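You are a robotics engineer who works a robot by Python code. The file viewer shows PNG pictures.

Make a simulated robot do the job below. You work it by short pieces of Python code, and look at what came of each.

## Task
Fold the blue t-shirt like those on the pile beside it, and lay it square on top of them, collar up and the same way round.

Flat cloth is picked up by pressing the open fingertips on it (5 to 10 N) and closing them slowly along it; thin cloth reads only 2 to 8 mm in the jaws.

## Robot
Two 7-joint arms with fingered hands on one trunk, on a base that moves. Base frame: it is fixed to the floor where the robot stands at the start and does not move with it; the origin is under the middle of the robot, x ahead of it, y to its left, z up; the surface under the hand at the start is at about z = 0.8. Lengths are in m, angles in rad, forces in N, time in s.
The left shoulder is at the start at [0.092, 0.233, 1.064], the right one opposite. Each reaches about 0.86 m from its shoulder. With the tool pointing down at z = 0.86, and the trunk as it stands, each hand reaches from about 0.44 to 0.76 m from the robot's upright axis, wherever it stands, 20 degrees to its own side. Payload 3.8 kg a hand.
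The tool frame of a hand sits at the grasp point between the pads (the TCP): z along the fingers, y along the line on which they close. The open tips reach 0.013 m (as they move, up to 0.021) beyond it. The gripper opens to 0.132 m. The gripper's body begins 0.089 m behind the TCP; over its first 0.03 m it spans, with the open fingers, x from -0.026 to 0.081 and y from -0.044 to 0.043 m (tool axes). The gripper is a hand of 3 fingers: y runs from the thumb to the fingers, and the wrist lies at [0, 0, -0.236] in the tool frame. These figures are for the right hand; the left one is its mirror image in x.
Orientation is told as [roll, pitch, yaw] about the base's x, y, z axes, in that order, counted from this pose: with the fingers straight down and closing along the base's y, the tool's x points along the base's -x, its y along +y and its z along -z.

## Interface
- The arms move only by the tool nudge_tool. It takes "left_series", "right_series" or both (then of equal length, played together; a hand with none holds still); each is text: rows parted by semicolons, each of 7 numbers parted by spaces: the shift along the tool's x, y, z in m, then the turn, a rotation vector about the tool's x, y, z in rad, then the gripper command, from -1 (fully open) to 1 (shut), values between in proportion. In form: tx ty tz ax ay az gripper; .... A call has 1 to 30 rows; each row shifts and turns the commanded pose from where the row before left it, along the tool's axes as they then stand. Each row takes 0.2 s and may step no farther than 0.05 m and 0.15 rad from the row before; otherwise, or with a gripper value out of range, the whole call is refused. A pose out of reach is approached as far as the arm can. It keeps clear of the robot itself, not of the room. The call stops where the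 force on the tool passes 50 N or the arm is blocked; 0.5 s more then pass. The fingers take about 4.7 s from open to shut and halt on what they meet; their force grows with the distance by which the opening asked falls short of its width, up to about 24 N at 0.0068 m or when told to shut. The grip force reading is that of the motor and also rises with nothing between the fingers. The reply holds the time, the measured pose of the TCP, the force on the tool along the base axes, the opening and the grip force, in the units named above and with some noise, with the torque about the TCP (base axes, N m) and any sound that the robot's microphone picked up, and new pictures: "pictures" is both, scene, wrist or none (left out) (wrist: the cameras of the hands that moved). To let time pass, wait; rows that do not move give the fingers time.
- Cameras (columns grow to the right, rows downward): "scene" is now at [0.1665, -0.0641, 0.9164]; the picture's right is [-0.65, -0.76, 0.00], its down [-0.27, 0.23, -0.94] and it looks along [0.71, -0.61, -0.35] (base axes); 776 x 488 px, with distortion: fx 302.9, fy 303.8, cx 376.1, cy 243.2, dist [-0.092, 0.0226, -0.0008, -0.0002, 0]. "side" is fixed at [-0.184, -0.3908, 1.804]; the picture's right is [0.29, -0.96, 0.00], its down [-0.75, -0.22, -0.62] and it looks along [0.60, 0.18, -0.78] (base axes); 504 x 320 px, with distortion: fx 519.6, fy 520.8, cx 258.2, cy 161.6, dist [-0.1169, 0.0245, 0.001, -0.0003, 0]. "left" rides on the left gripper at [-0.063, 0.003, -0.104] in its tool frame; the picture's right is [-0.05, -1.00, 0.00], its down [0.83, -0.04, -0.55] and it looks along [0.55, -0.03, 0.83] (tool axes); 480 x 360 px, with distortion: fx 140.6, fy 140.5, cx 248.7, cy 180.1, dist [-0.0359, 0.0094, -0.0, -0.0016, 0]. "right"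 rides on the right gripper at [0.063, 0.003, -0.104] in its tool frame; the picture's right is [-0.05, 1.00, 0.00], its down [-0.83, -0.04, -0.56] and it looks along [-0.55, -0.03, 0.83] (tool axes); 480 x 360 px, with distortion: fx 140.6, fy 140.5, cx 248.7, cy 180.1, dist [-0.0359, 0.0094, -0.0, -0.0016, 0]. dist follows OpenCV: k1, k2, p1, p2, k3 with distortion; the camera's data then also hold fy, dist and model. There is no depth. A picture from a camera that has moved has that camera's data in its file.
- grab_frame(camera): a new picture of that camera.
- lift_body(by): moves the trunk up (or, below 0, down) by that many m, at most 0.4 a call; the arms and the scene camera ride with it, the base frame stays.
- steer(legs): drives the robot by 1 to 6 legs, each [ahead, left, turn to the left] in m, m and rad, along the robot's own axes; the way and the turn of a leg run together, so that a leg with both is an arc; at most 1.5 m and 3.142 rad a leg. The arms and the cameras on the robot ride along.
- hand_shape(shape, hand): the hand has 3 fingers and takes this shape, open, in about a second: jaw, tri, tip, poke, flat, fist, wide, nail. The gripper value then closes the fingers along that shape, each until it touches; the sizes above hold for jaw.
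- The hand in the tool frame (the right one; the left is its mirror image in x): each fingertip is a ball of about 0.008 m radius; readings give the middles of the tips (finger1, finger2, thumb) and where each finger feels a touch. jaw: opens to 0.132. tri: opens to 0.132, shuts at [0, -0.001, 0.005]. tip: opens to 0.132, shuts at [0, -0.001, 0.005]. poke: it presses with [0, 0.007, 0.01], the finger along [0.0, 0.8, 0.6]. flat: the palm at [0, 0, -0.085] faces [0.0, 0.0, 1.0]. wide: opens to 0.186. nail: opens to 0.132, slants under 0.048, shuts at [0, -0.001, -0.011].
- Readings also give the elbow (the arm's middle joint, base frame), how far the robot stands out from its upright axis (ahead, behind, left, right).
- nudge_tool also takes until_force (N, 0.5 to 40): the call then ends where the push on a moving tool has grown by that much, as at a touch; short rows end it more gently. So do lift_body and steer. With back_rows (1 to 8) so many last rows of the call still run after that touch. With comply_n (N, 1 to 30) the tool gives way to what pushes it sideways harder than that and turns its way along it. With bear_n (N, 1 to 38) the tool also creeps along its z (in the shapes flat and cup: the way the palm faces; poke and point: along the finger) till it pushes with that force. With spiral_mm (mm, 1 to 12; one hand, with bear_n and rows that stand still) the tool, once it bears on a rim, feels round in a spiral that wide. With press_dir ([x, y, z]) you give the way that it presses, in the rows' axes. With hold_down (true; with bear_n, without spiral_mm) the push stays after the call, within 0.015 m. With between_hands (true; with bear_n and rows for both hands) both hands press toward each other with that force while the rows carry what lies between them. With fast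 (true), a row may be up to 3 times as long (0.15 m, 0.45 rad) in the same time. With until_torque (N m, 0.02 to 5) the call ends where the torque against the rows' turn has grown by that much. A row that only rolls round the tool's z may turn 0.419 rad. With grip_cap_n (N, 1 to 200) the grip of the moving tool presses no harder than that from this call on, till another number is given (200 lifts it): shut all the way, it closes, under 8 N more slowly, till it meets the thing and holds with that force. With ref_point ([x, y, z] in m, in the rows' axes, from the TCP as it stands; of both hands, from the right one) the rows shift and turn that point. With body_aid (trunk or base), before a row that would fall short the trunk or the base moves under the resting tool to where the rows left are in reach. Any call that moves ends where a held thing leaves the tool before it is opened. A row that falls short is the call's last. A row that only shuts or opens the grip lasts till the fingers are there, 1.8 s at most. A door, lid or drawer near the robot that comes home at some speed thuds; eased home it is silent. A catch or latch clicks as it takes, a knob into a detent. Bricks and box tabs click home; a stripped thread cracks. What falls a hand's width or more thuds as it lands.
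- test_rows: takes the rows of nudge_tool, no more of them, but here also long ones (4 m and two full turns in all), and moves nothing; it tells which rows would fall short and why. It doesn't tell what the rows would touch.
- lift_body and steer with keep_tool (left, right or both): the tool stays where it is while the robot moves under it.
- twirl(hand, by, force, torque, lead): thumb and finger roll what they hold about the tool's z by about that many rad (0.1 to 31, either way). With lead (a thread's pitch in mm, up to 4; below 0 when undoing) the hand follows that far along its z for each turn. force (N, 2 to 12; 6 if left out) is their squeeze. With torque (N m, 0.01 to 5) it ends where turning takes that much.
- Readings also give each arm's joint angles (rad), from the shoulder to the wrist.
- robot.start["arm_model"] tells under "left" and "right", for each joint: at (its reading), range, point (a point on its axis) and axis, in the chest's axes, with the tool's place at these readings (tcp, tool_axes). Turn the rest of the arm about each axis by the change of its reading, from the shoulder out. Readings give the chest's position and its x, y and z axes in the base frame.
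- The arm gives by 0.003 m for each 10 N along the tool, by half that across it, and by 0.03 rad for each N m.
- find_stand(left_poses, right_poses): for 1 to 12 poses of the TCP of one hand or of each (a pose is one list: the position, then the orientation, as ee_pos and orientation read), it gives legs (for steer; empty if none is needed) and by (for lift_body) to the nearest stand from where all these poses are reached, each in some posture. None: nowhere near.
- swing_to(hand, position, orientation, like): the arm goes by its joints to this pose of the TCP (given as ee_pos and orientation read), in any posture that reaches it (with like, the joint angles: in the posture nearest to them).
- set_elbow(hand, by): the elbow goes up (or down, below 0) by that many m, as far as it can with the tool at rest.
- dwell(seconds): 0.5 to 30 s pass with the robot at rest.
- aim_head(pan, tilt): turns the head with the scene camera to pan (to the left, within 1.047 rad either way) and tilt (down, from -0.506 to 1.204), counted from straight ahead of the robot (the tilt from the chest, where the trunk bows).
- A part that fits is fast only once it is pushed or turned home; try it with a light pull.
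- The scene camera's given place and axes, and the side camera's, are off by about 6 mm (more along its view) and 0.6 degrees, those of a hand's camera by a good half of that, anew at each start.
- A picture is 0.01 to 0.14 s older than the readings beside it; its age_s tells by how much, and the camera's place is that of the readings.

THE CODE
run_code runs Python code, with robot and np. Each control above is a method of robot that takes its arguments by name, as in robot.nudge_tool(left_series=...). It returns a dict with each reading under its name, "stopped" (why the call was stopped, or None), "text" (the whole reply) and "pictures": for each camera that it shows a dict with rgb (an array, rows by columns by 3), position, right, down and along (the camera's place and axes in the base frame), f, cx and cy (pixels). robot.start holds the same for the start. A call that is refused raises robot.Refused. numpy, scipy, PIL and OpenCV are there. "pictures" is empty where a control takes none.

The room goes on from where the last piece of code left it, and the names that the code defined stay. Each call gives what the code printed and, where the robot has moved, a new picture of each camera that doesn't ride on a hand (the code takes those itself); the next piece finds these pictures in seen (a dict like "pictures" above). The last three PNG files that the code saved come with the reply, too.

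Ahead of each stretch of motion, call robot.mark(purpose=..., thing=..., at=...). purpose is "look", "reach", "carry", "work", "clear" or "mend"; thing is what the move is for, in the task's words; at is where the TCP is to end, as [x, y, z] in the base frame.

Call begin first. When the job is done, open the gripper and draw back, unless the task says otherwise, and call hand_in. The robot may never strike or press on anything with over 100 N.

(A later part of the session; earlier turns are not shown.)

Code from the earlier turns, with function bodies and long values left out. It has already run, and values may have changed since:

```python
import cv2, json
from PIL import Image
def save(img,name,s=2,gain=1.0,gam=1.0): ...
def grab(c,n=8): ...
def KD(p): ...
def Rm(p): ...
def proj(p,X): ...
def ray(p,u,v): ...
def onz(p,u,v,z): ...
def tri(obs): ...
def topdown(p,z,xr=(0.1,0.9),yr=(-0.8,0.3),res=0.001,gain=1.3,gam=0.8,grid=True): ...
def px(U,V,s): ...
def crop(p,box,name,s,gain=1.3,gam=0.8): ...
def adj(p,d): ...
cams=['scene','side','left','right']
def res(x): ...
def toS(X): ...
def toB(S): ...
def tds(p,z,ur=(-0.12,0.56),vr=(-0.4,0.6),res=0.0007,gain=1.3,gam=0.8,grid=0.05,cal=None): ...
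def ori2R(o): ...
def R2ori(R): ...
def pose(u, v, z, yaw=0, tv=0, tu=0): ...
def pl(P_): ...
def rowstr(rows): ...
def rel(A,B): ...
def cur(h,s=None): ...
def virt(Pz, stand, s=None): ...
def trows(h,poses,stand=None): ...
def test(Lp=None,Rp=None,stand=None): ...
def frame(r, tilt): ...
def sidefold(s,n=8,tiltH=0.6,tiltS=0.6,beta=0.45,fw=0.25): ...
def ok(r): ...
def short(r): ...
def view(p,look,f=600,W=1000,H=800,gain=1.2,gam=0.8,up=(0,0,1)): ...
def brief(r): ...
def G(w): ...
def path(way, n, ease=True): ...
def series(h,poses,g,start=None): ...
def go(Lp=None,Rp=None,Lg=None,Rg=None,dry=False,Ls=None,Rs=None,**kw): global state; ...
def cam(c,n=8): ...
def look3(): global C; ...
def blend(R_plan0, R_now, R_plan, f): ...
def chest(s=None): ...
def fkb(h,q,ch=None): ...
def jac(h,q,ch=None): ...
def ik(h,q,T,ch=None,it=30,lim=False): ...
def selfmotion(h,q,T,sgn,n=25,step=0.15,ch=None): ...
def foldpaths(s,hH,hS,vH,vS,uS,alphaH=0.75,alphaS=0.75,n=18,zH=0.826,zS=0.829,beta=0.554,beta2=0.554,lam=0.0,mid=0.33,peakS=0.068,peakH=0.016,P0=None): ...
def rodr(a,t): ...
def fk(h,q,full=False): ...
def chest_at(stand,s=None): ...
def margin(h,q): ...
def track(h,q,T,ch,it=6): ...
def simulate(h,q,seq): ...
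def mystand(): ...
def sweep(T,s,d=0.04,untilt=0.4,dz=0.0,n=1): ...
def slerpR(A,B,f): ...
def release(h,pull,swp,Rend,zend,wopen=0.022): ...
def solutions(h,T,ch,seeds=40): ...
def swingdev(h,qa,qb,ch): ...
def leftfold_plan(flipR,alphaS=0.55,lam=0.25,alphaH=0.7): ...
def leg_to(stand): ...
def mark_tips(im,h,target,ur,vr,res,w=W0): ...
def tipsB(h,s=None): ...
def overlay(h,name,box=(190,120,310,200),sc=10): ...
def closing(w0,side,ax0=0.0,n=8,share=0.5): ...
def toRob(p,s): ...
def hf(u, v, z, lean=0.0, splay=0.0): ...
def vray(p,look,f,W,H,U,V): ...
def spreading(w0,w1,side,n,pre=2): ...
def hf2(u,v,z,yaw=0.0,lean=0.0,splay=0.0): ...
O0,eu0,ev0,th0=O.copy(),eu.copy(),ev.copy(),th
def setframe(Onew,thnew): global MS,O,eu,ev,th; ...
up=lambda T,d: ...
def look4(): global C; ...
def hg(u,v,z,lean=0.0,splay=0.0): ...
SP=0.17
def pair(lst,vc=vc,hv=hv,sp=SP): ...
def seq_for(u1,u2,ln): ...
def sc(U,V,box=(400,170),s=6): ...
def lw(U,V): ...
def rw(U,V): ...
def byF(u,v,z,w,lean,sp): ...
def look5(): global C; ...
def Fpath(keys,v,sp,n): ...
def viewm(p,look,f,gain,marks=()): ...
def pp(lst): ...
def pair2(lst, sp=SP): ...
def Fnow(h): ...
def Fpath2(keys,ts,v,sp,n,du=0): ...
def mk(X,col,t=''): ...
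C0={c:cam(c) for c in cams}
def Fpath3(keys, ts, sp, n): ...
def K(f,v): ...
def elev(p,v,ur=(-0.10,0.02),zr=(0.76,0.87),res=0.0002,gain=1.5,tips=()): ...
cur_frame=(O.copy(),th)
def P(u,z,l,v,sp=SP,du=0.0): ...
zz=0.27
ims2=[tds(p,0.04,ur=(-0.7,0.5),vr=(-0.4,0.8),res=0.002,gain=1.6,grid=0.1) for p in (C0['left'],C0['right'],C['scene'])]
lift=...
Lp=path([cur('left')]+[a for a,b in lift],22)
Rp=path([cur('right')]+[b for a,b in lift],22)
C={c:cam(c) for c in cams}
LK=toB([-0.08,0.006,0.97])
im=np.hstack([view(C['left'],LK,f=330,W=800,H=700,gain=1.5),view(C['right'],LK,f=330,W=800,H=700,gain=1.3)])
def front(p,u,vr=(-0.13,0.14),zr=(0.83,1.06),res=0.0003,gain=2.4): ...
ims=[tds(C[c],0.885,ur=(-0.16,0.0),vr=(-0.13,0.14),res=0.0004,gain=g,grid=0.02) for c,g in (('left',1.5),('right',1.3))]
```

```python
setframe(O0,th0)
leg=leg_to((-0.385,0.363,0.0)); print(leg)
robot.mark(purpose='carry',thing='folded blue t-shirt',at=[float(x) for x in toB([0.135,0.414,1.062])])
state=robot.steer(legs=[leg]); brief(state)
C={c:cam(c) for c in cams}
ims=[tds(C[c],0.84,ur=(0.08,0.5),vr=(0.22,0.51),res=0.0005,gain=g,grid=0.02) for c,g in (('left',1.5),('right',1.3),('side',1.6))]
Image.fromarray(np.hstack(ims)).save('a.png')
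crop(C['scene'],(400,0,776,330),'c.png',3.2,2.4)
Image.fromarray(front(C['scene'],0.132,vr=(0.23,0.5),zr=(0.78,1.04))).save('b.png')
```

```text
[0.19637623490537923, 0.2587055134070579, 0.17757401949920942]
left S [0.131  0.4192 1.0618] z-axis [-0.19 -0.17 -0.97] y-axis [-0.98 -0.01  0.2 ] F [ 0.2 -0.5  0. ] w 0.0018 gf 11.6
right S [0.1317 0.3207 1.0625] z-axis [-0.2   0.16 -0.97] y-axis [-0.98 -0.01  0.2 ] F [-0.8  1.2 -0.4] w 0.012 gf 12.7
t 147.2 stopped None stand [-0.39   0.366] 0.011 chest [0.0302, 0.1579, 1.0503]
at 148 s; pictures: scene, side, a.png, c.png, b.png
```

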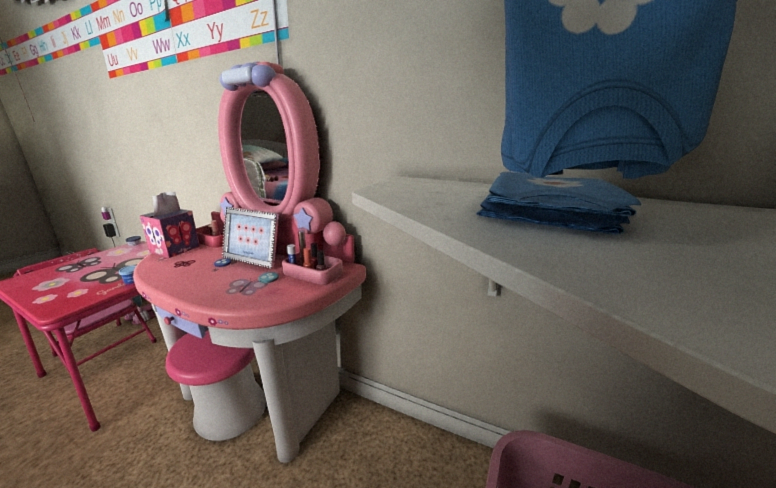

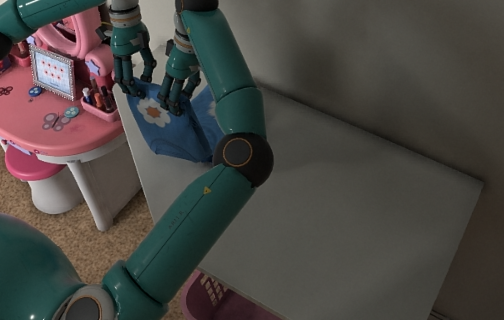

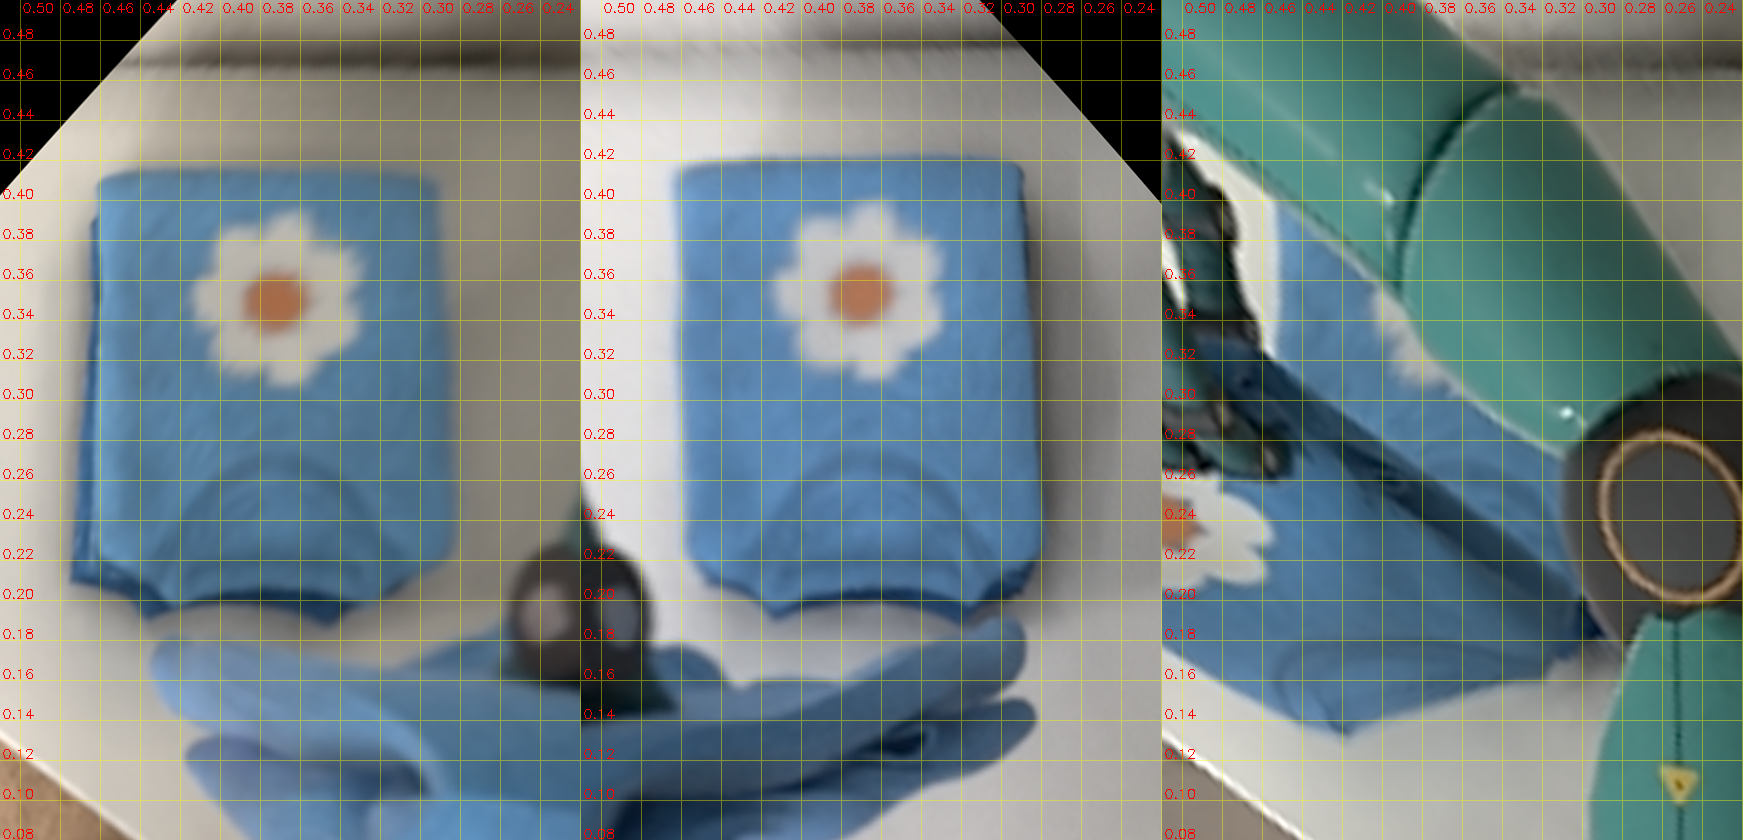

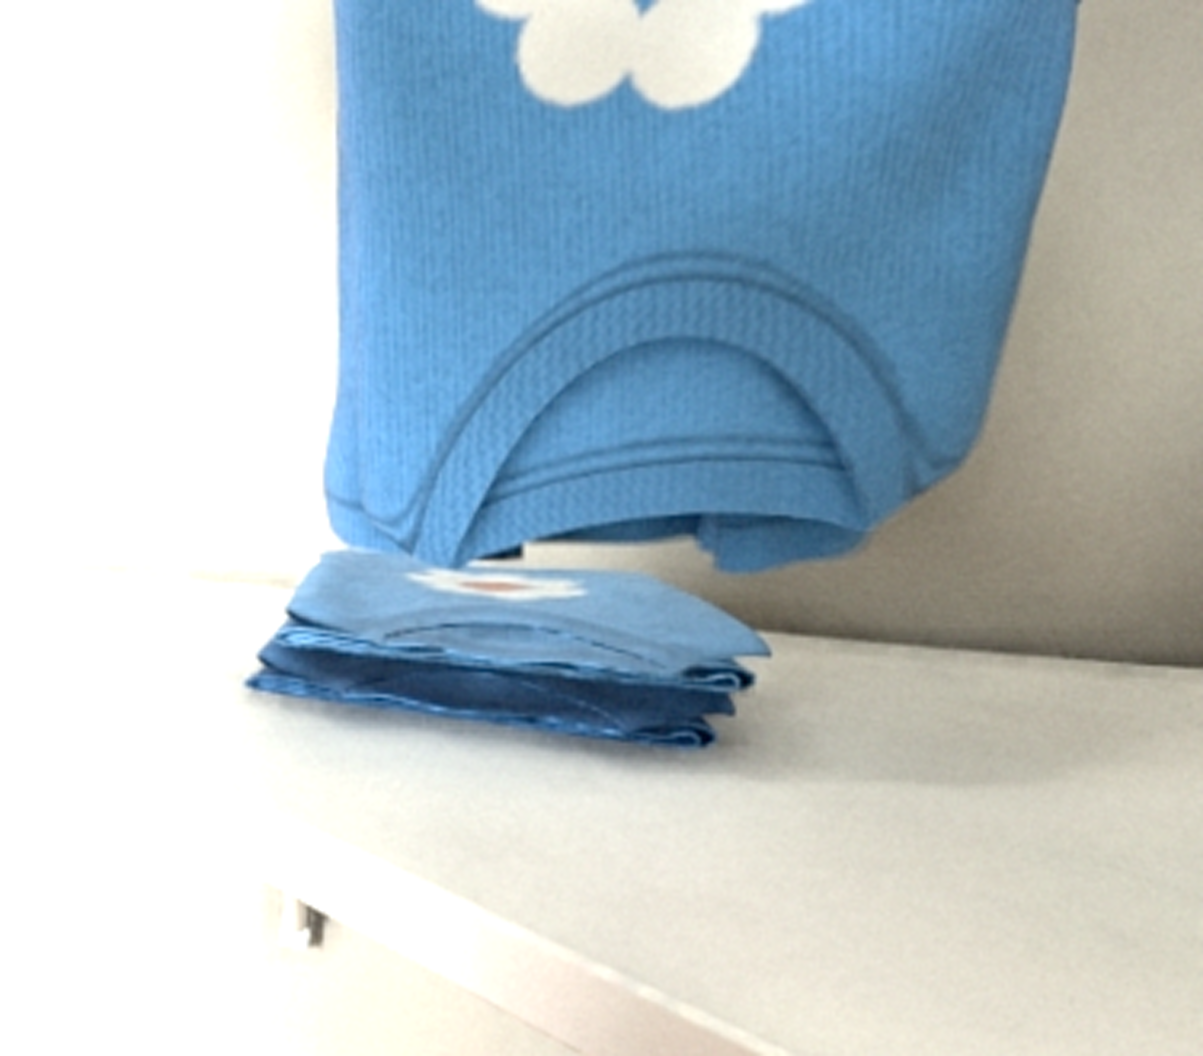

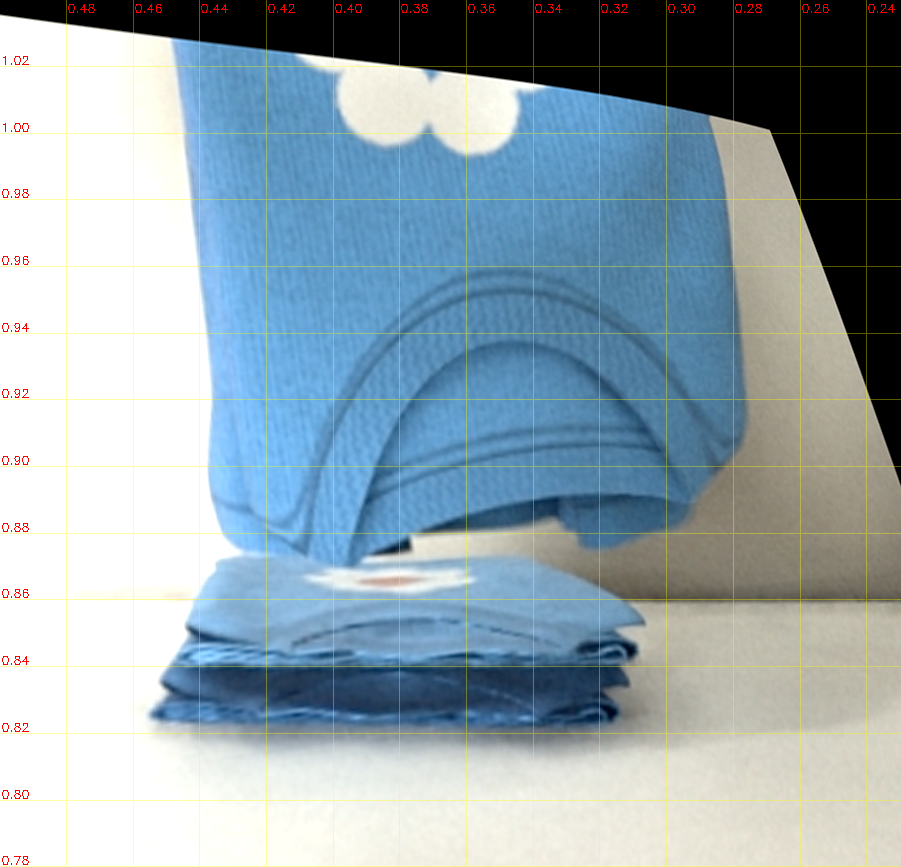

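```python
def tdpt(p,u,v,z): return (p,)+tuple(proj(p,toB([u,v,z])))
X,e=tri([tdpt(C['left'],0.349,0.373,0.84),tdpt(C['right'],0.353,0.371,0.84),(C['scene'],551.7,182.6)]); print('flower',toS(X),e)
w=P(0.141,1.002,-0.22,0.372,du=0.0007)
Lp=path([cur('left'),w[0]],7); Rp=path([cur('right'),w[1]],7)
robot.mark(purpose='carry',thing='folded blue t-shirt',at=[float(x) for x in toB([0.236,0.4215,1.002])])
r=go(Lp,Rp,1,1)
if r is not None:
    leg=leg_to((-0.296,0.366,0.011)); leg[2]=0.0; print(leg)
    state=robot.steer(legs=[leg]); brief(state)
C={c:cam(c) for c in cams}
ims=[tds(C[c],0.835,ur=(0.12,0.46),vr=(0.24,0.50),res=0.0004,gain=g,grid=0.02) for c,g in (('left',1.5),('right',1.3))]
Image.fromarray(np.hstack(ims)).save('a.png')
crop(C['scene'],(440,0,776,330),'c.png',3.2,2.0)
crop(C['side'],(120,40,300,200),'b.png',6,1.9)
```

```text
flower [0.3537917  0.37088199 0.83517344] [array([0.7, 0.2]), array([ 0.6, -1. ]), array([-0.8, -0.5])]
left S [0.1419 0.4216 1.0021] z-axis [-0.21 -0.17 -0.96] y-axis [-0.98 -0.    0.22] F [ 0.1 -0.7  0.1] w 0.0018 gf 12.3
right S [0.1406 0.3221 1.002 ] z-axis [-0.21  0.17 -0.96] y-axis [-0.98  0.    0.22] F [-1.   0.9 -0.7] w 0.012 gf 12.1
t 149.6 stopped None stand [-0.39   0.367] 0.011 chest [0.0302, 0.1579, 1.0504]
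[0.09420507708620973, -0.0016288093165042203, 0.0]
left S [0.2335 0.4204 1.0023] z-axis [-0.21 -0.17 -0.96] y-axis [-0.98 -0.    0.22] F [-0.1 -0.4 -0.1] w 0.0018 gf 12.3
right S [0.2325 0.3212 1.0024] z-axis [-0.22  0.17 -0.96] y-axis [-0.98  0.    0.22] F [-1.3  1.3  0.3] w 0.012 gf 12.2
t 151.4 stopped None stand [-0.293  0.365] 0.009 chest [0.1187, 0.1333, 1.0501]
at 151 s; pictures: scene, side, a.png, c.png, b.png
```

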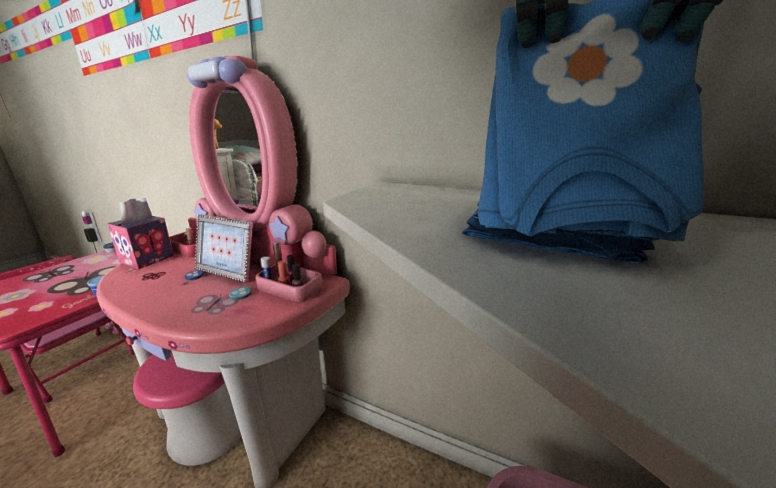

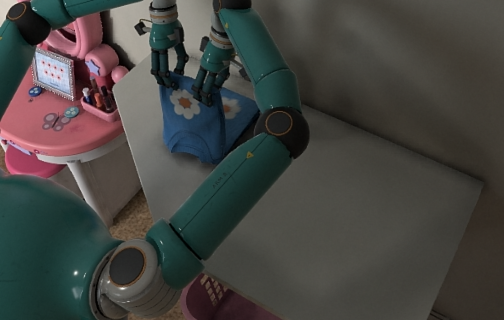

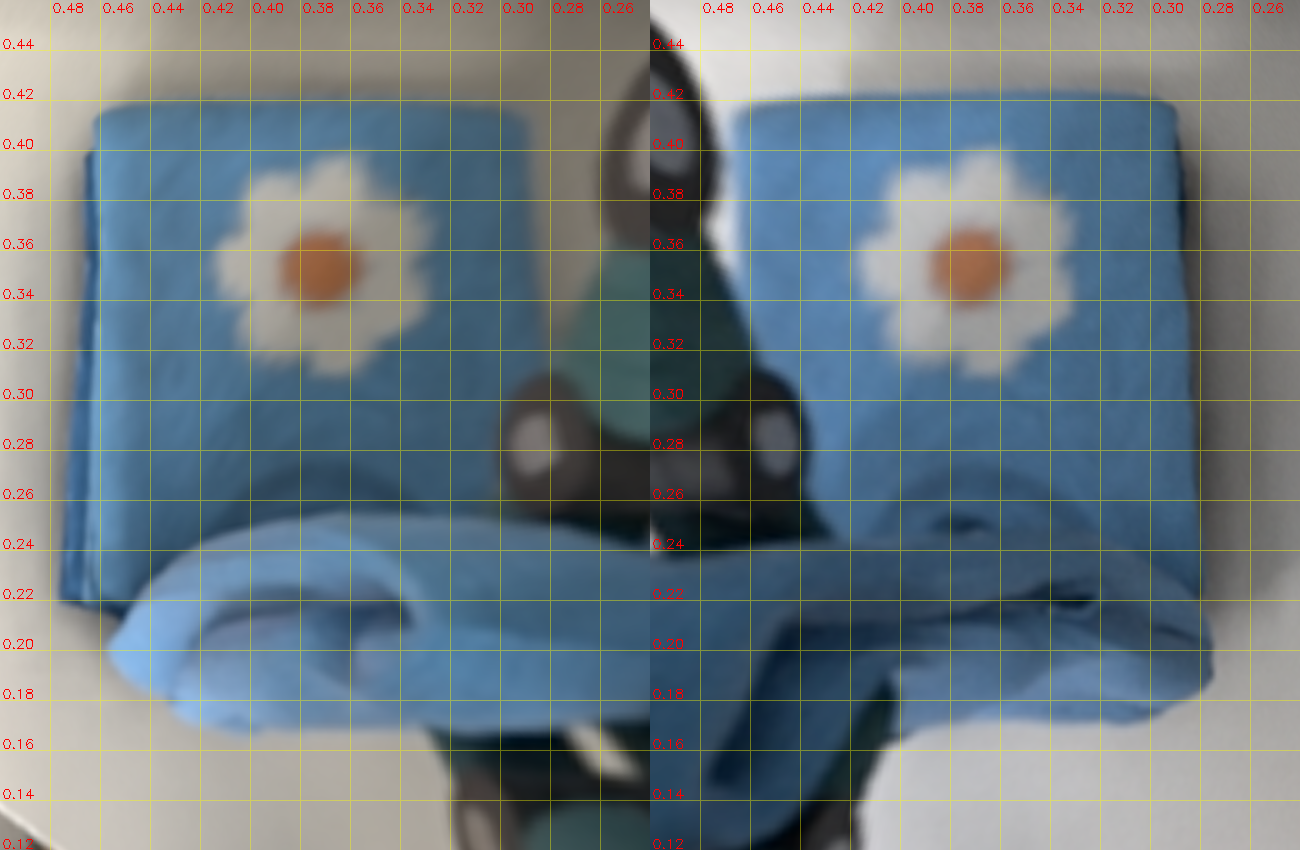

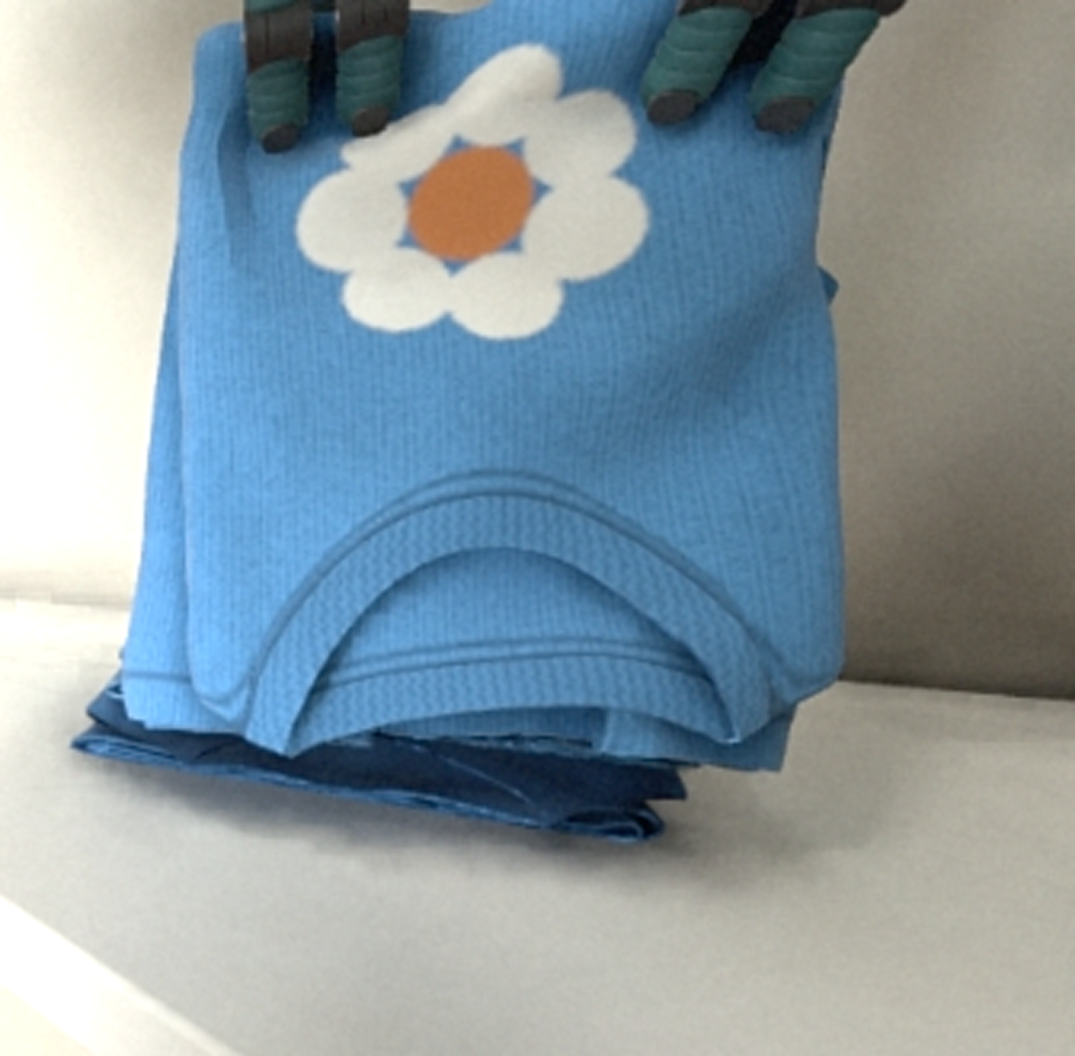

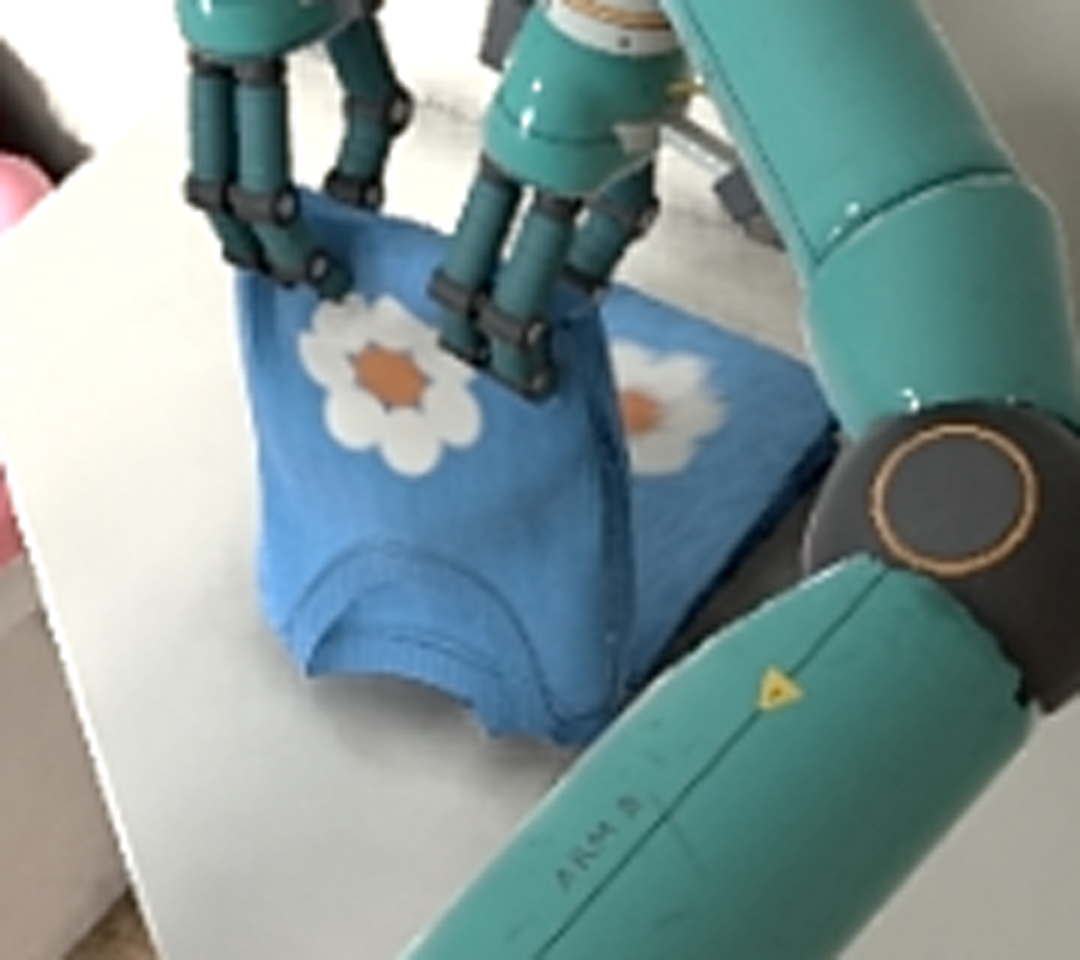

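```python
W=[P(0.272,0.98,-0.27,0.376,du=0.0005),P(0.312,0.948,-0.27,0.377,du=0.0007),P(0.344,0.912,-0.21,0.377,du=0.0008),P(0.362,0.884,-0.165,0.377,du=0.0008)]
Lp=path([cur('left')]+[a for a,b in W],16); Rp=path([cur('right')]+[b for a,b in W],16)
robot.mark(purpose='carry',thing='folded blue t-shirt',at=[float(x) for x in Lp[-1][0]])
r=go(Lp,Rp,1,1)
C={c:cam(c) for c in cams}
ims=[tds(C[c],0.85,ur=(0.14,0.46),vr=(0.24,0.50),res=0.0004,gain=g,grid=0.02) for c,g in (('left',1.5),('right',1.3),('side',1.6))]
Image.fromarray(np.hstack(ims)).save('a.png')
crop(C['scene'],(440,60,720,300),'c.png',4,2.0)
LK=toB([0.33,0.374,0.85])
im=np.hstack([view(C['left'],LK,f=280,W=800,H=700,gain=1.5),view(C['right'],LK,f=280,W=800,H=700,gain=1.3)])
Image.fromarray(im).save('b.png')
```

```text
left S [0.3617 0.4269 0.8833] z-axis [-0.16 -0.17 -0.97] y-axis [-0.99  0.    0.16] F [-0.3 -1.   0.2] w 0.0018 gf 11.7
right S [0.3617 0.3281 0.8839] z-axis [-0.16  0.17 -0.97] y-axis [-0.99  0.    0.16] F [-1.2  0.8  0. ] w 0.0118 gf 12.0
t 155.4 stopped None stand [-0.292  0.365] 0.009 chest [0.1192, 0.1335, 1.0501]
at 157 s; pictures: scene, side, a.png, c.png, b.png
```

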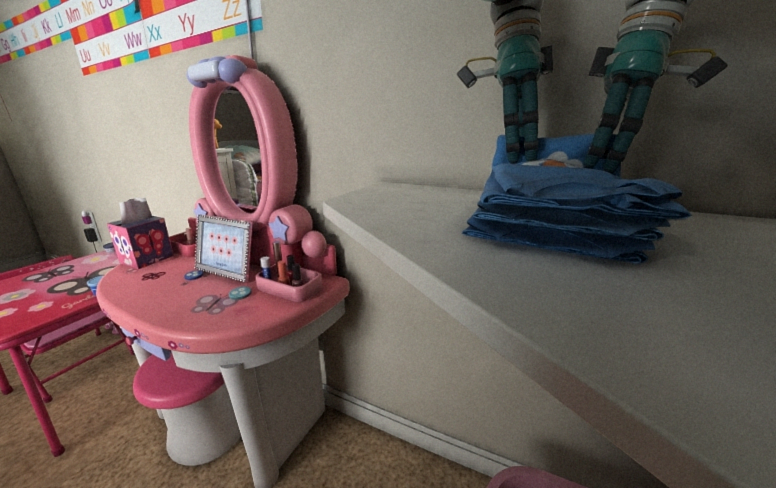

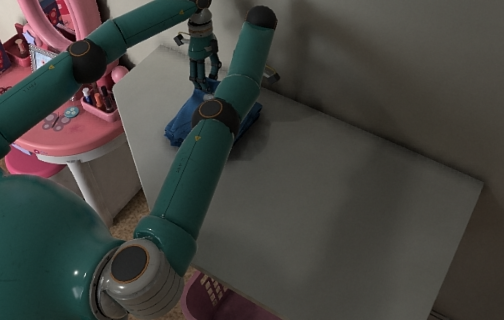

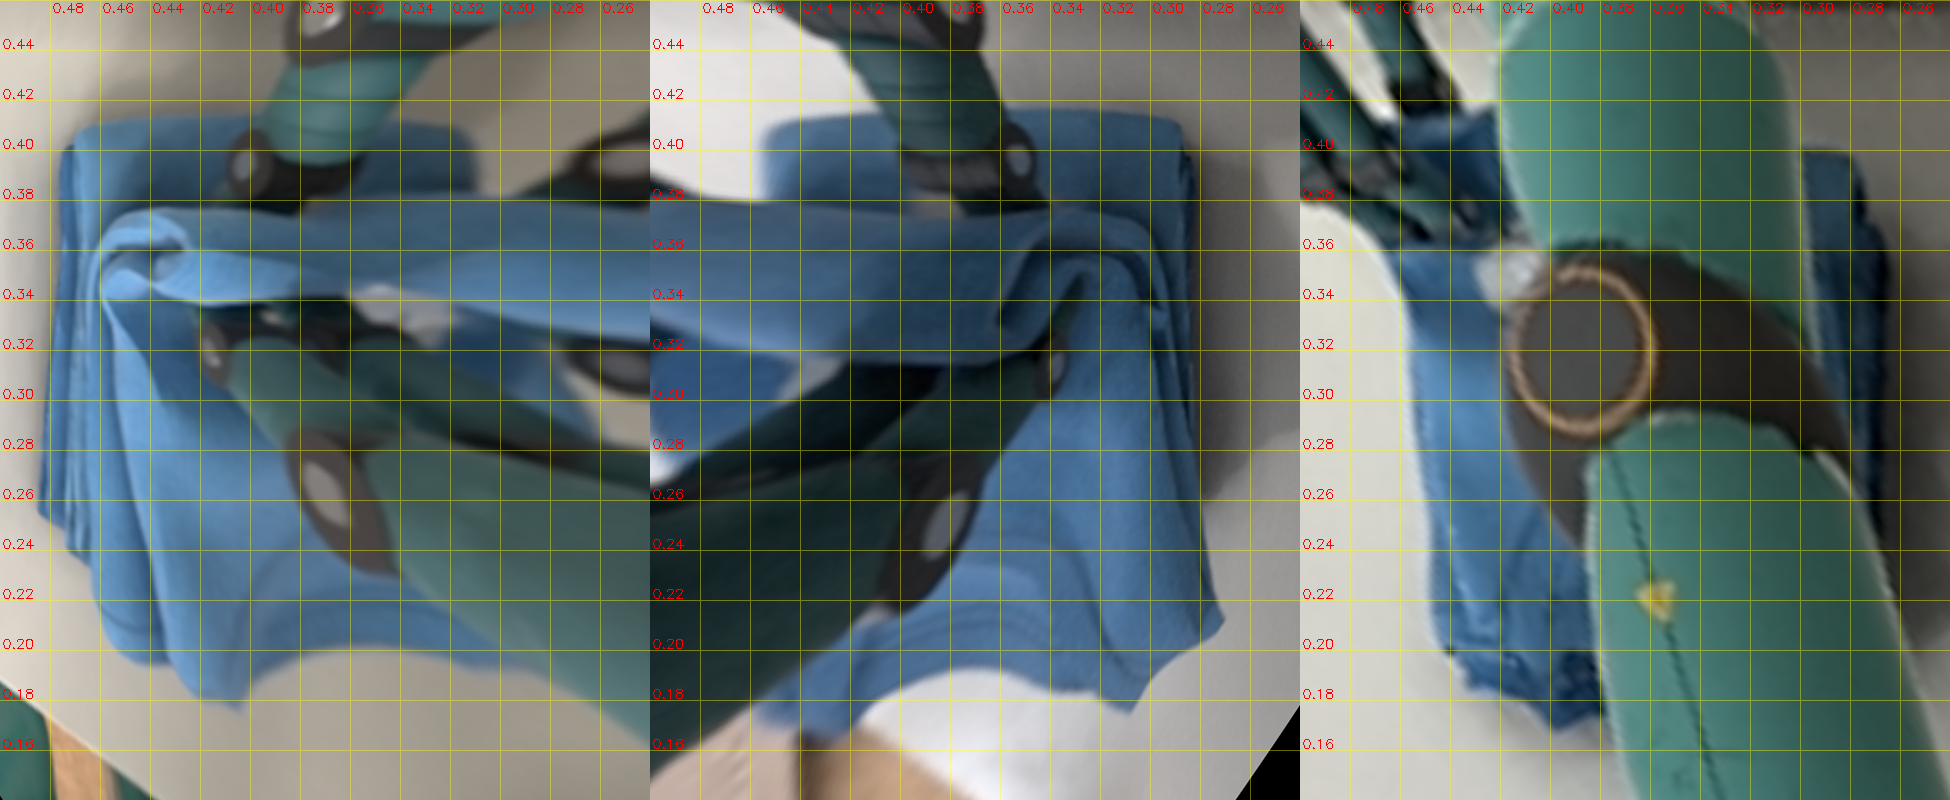

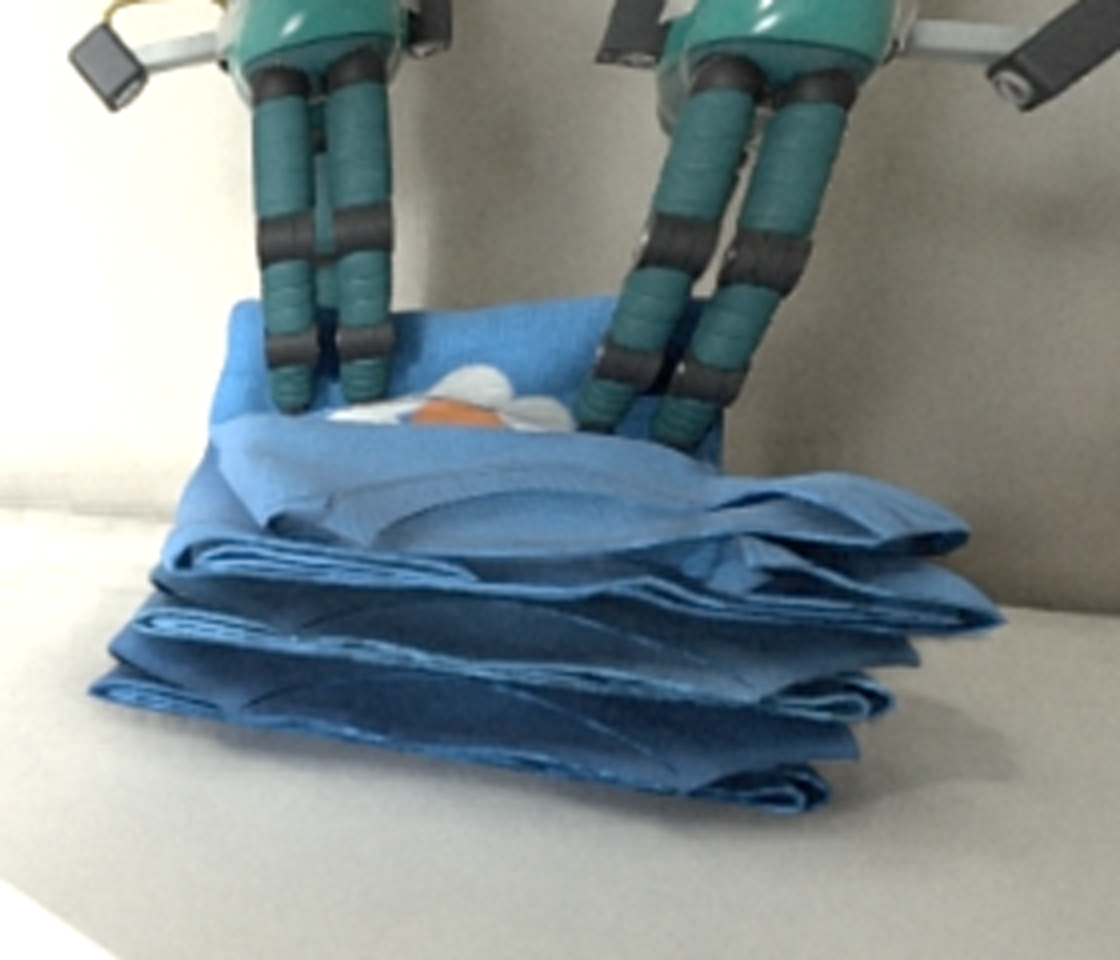

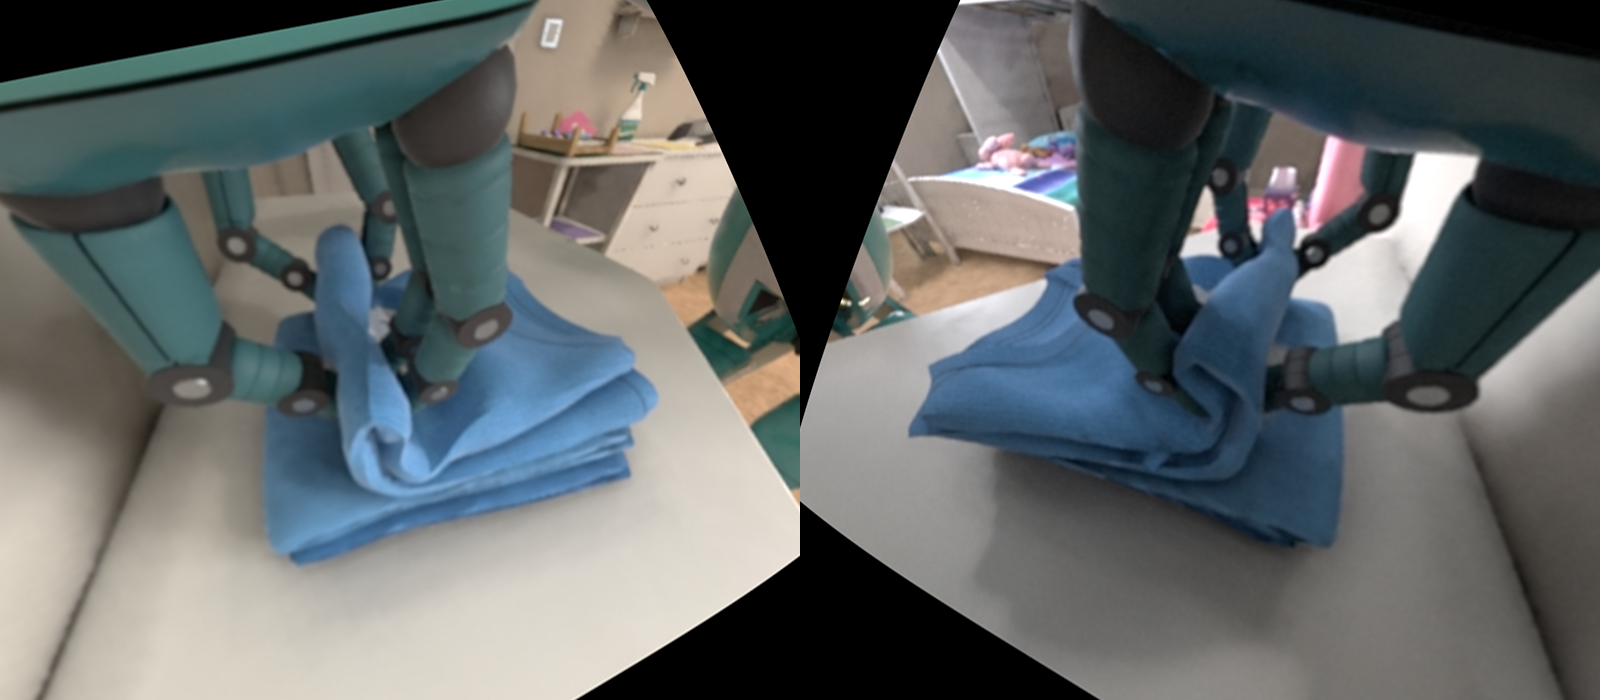

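```python
def sc(x,y): return (C['scene'],440+x/4-0.5,60+y/4-0.5)
def vw(c,x,y): return (C[c],)+tuple(vray(C[c],LK,280,800,700,x,y))
pts={'hemR':[sc(1003,622),vw('right',909-800,434)],
     'hemL':[sc(163,565),vw('left',657,402)],
     'tipL':[sc(378,543),vw('left',632,351)],
     'tipR':[sc(875,545),vw('right',930-800,368)],
     'shL':[sc(268,527),vw('left',633,363)],
     'pile shL':[sc(155,580),vw('left',632,430)],
     'pile2 hemL':[sc(90,690),vw('left',630,477)]}
for k,o in pts.items():
    X,e=tri(o); print(k,np.round(toS(X),4),e)
Image.fromarray(front(C['scene'],0.205,vr=(0.24,0.5),zr=(0.79,0.92),res=0.0002,gain=2.0)).save('a.png')
a=elev(C['left'],0.458,ur=(0.16,0.44),zr=(0.79,0.93),res=0.0002); b=elev(C['right'],0.292,ur=(0.16,0.44),zr=(0.79,0.93),res=0.0002,gain=1.5)
Image.fromarray(np.vstack([a,b])).save('b.png')
```

```text
hemR [0.2117 0.2714 0.8505] [array([ 0.5, -0.1]), array([-0.4,  0.4])]
hemL [0.1979 0.4513 0.8449] [array([-3.4,  0.3]), array([1.9, 3.4])]
tipL [0.1793 0.4091 0.854 ] [array([-12.3,   5.1]), array([1.4, 9. ])]
tipR [0.2021 0.3007 0.8657] [array([1.2, 0.1]), array([-0.8,  0.9])]
shL [0.1971 0.4279 0.856 ] [array([-4.3,  1.4]), array([1.1, 3.8])]
pile shL [0.2187 0.4572 0.8359] [array([-4.6,  0.3]), array([2.5, 5. ])]
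pile2 hemL [0.2149 0.4715 0.804 ] [array([-4.8, -0.4]), array([2.8, 5.3])]
at 157 s; pictures: a.png, b.png
```

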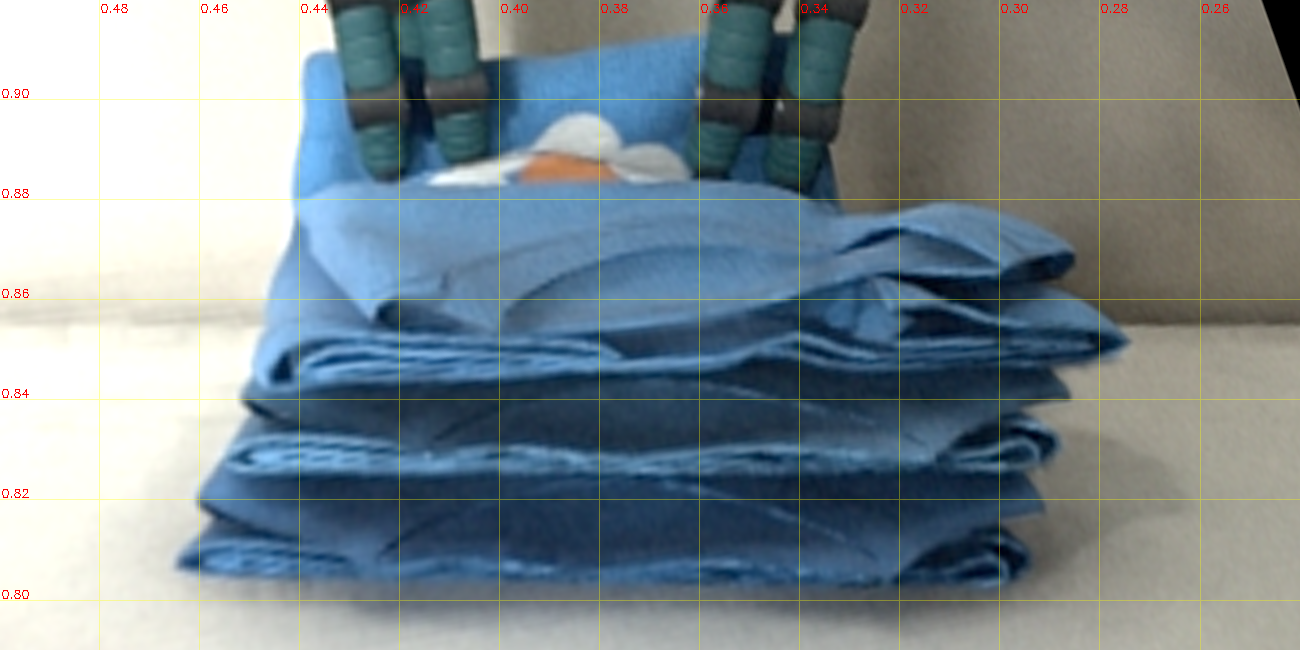

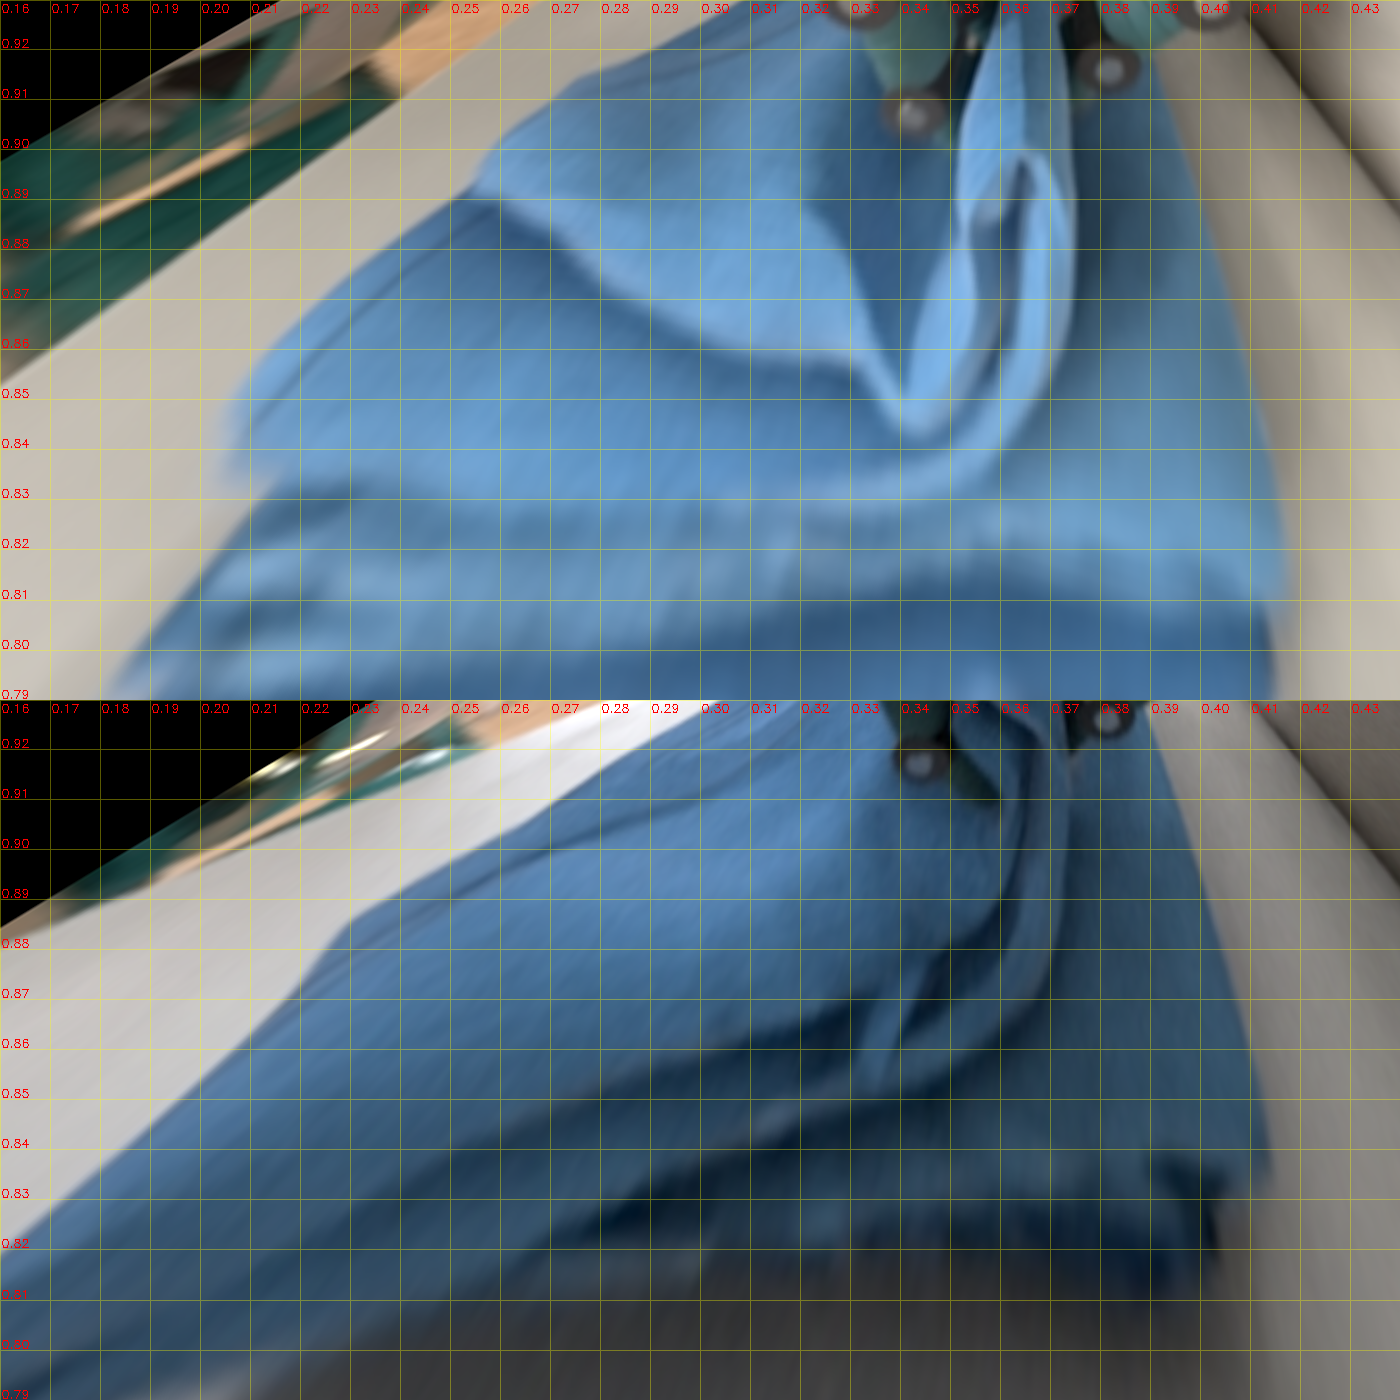

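```python
Lp=path([cur('left'),hg(0.380,0.4265,0.883,-0.09,SP)],6)
Rp=path([cur('right'),hg(0.363,0.329,0.883,-0.16,-SP)],6)
robot.mark(purpose='carry',thing='folded blue t-shirt',at=[float(x) for x in Lp[-1][0]])
r=go(Lp,Rp,1,1)
def lookP():
    global C
    C={c:cam(c) for c in cams}
    ims=[tds(C[c],0.85,ur=(0.14,0.46),vr=(0.24,0.50),res=0.0004,gain=g,grid=0.02) for c,g in (('left',1.5),('right',1.3),('side',1.6))]
    Image.fromarray(np.hstack(ims)).save('a.png')
    Image.fromarray(front(C['scene'],0.205,vr=(0.24,0.5),zr=(0.79,0.92),res=0.0002,gain=2.0)).save('c.png')
    im=np.hstack([view(C['left'],LK,f=280,W=800,H=700,gain=1.5),view(C['right'],LK,f=280,W=800,H=700,gain=1.3)])
    Image.fromarray(im).save('b.png')
lookP()
```

```text
TEST left hand would fall short: row 5 (row 5: the arm is stretched; short by 0.006 m and 0.017 rad; the last pose is in reach with the trunk moved by -0.05 m; with body_aid the robot looks for a place from which the rows are in reach)
left fingertips at the last pose, as now bent (base frame): [[0.738, 0.043, 0.876], [0.733, 0.02, 0.88], [0.756, 0.026, 0.878]]
right fingertips at the last pose, as now bent (base frame): [[0.687, -0.067, 0.879], [0.693, -0.044, 0.883], [0.713, -0.062, 0.879]]
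at 158 s; pictures: scene, side, a.png, c.png, b.png
```

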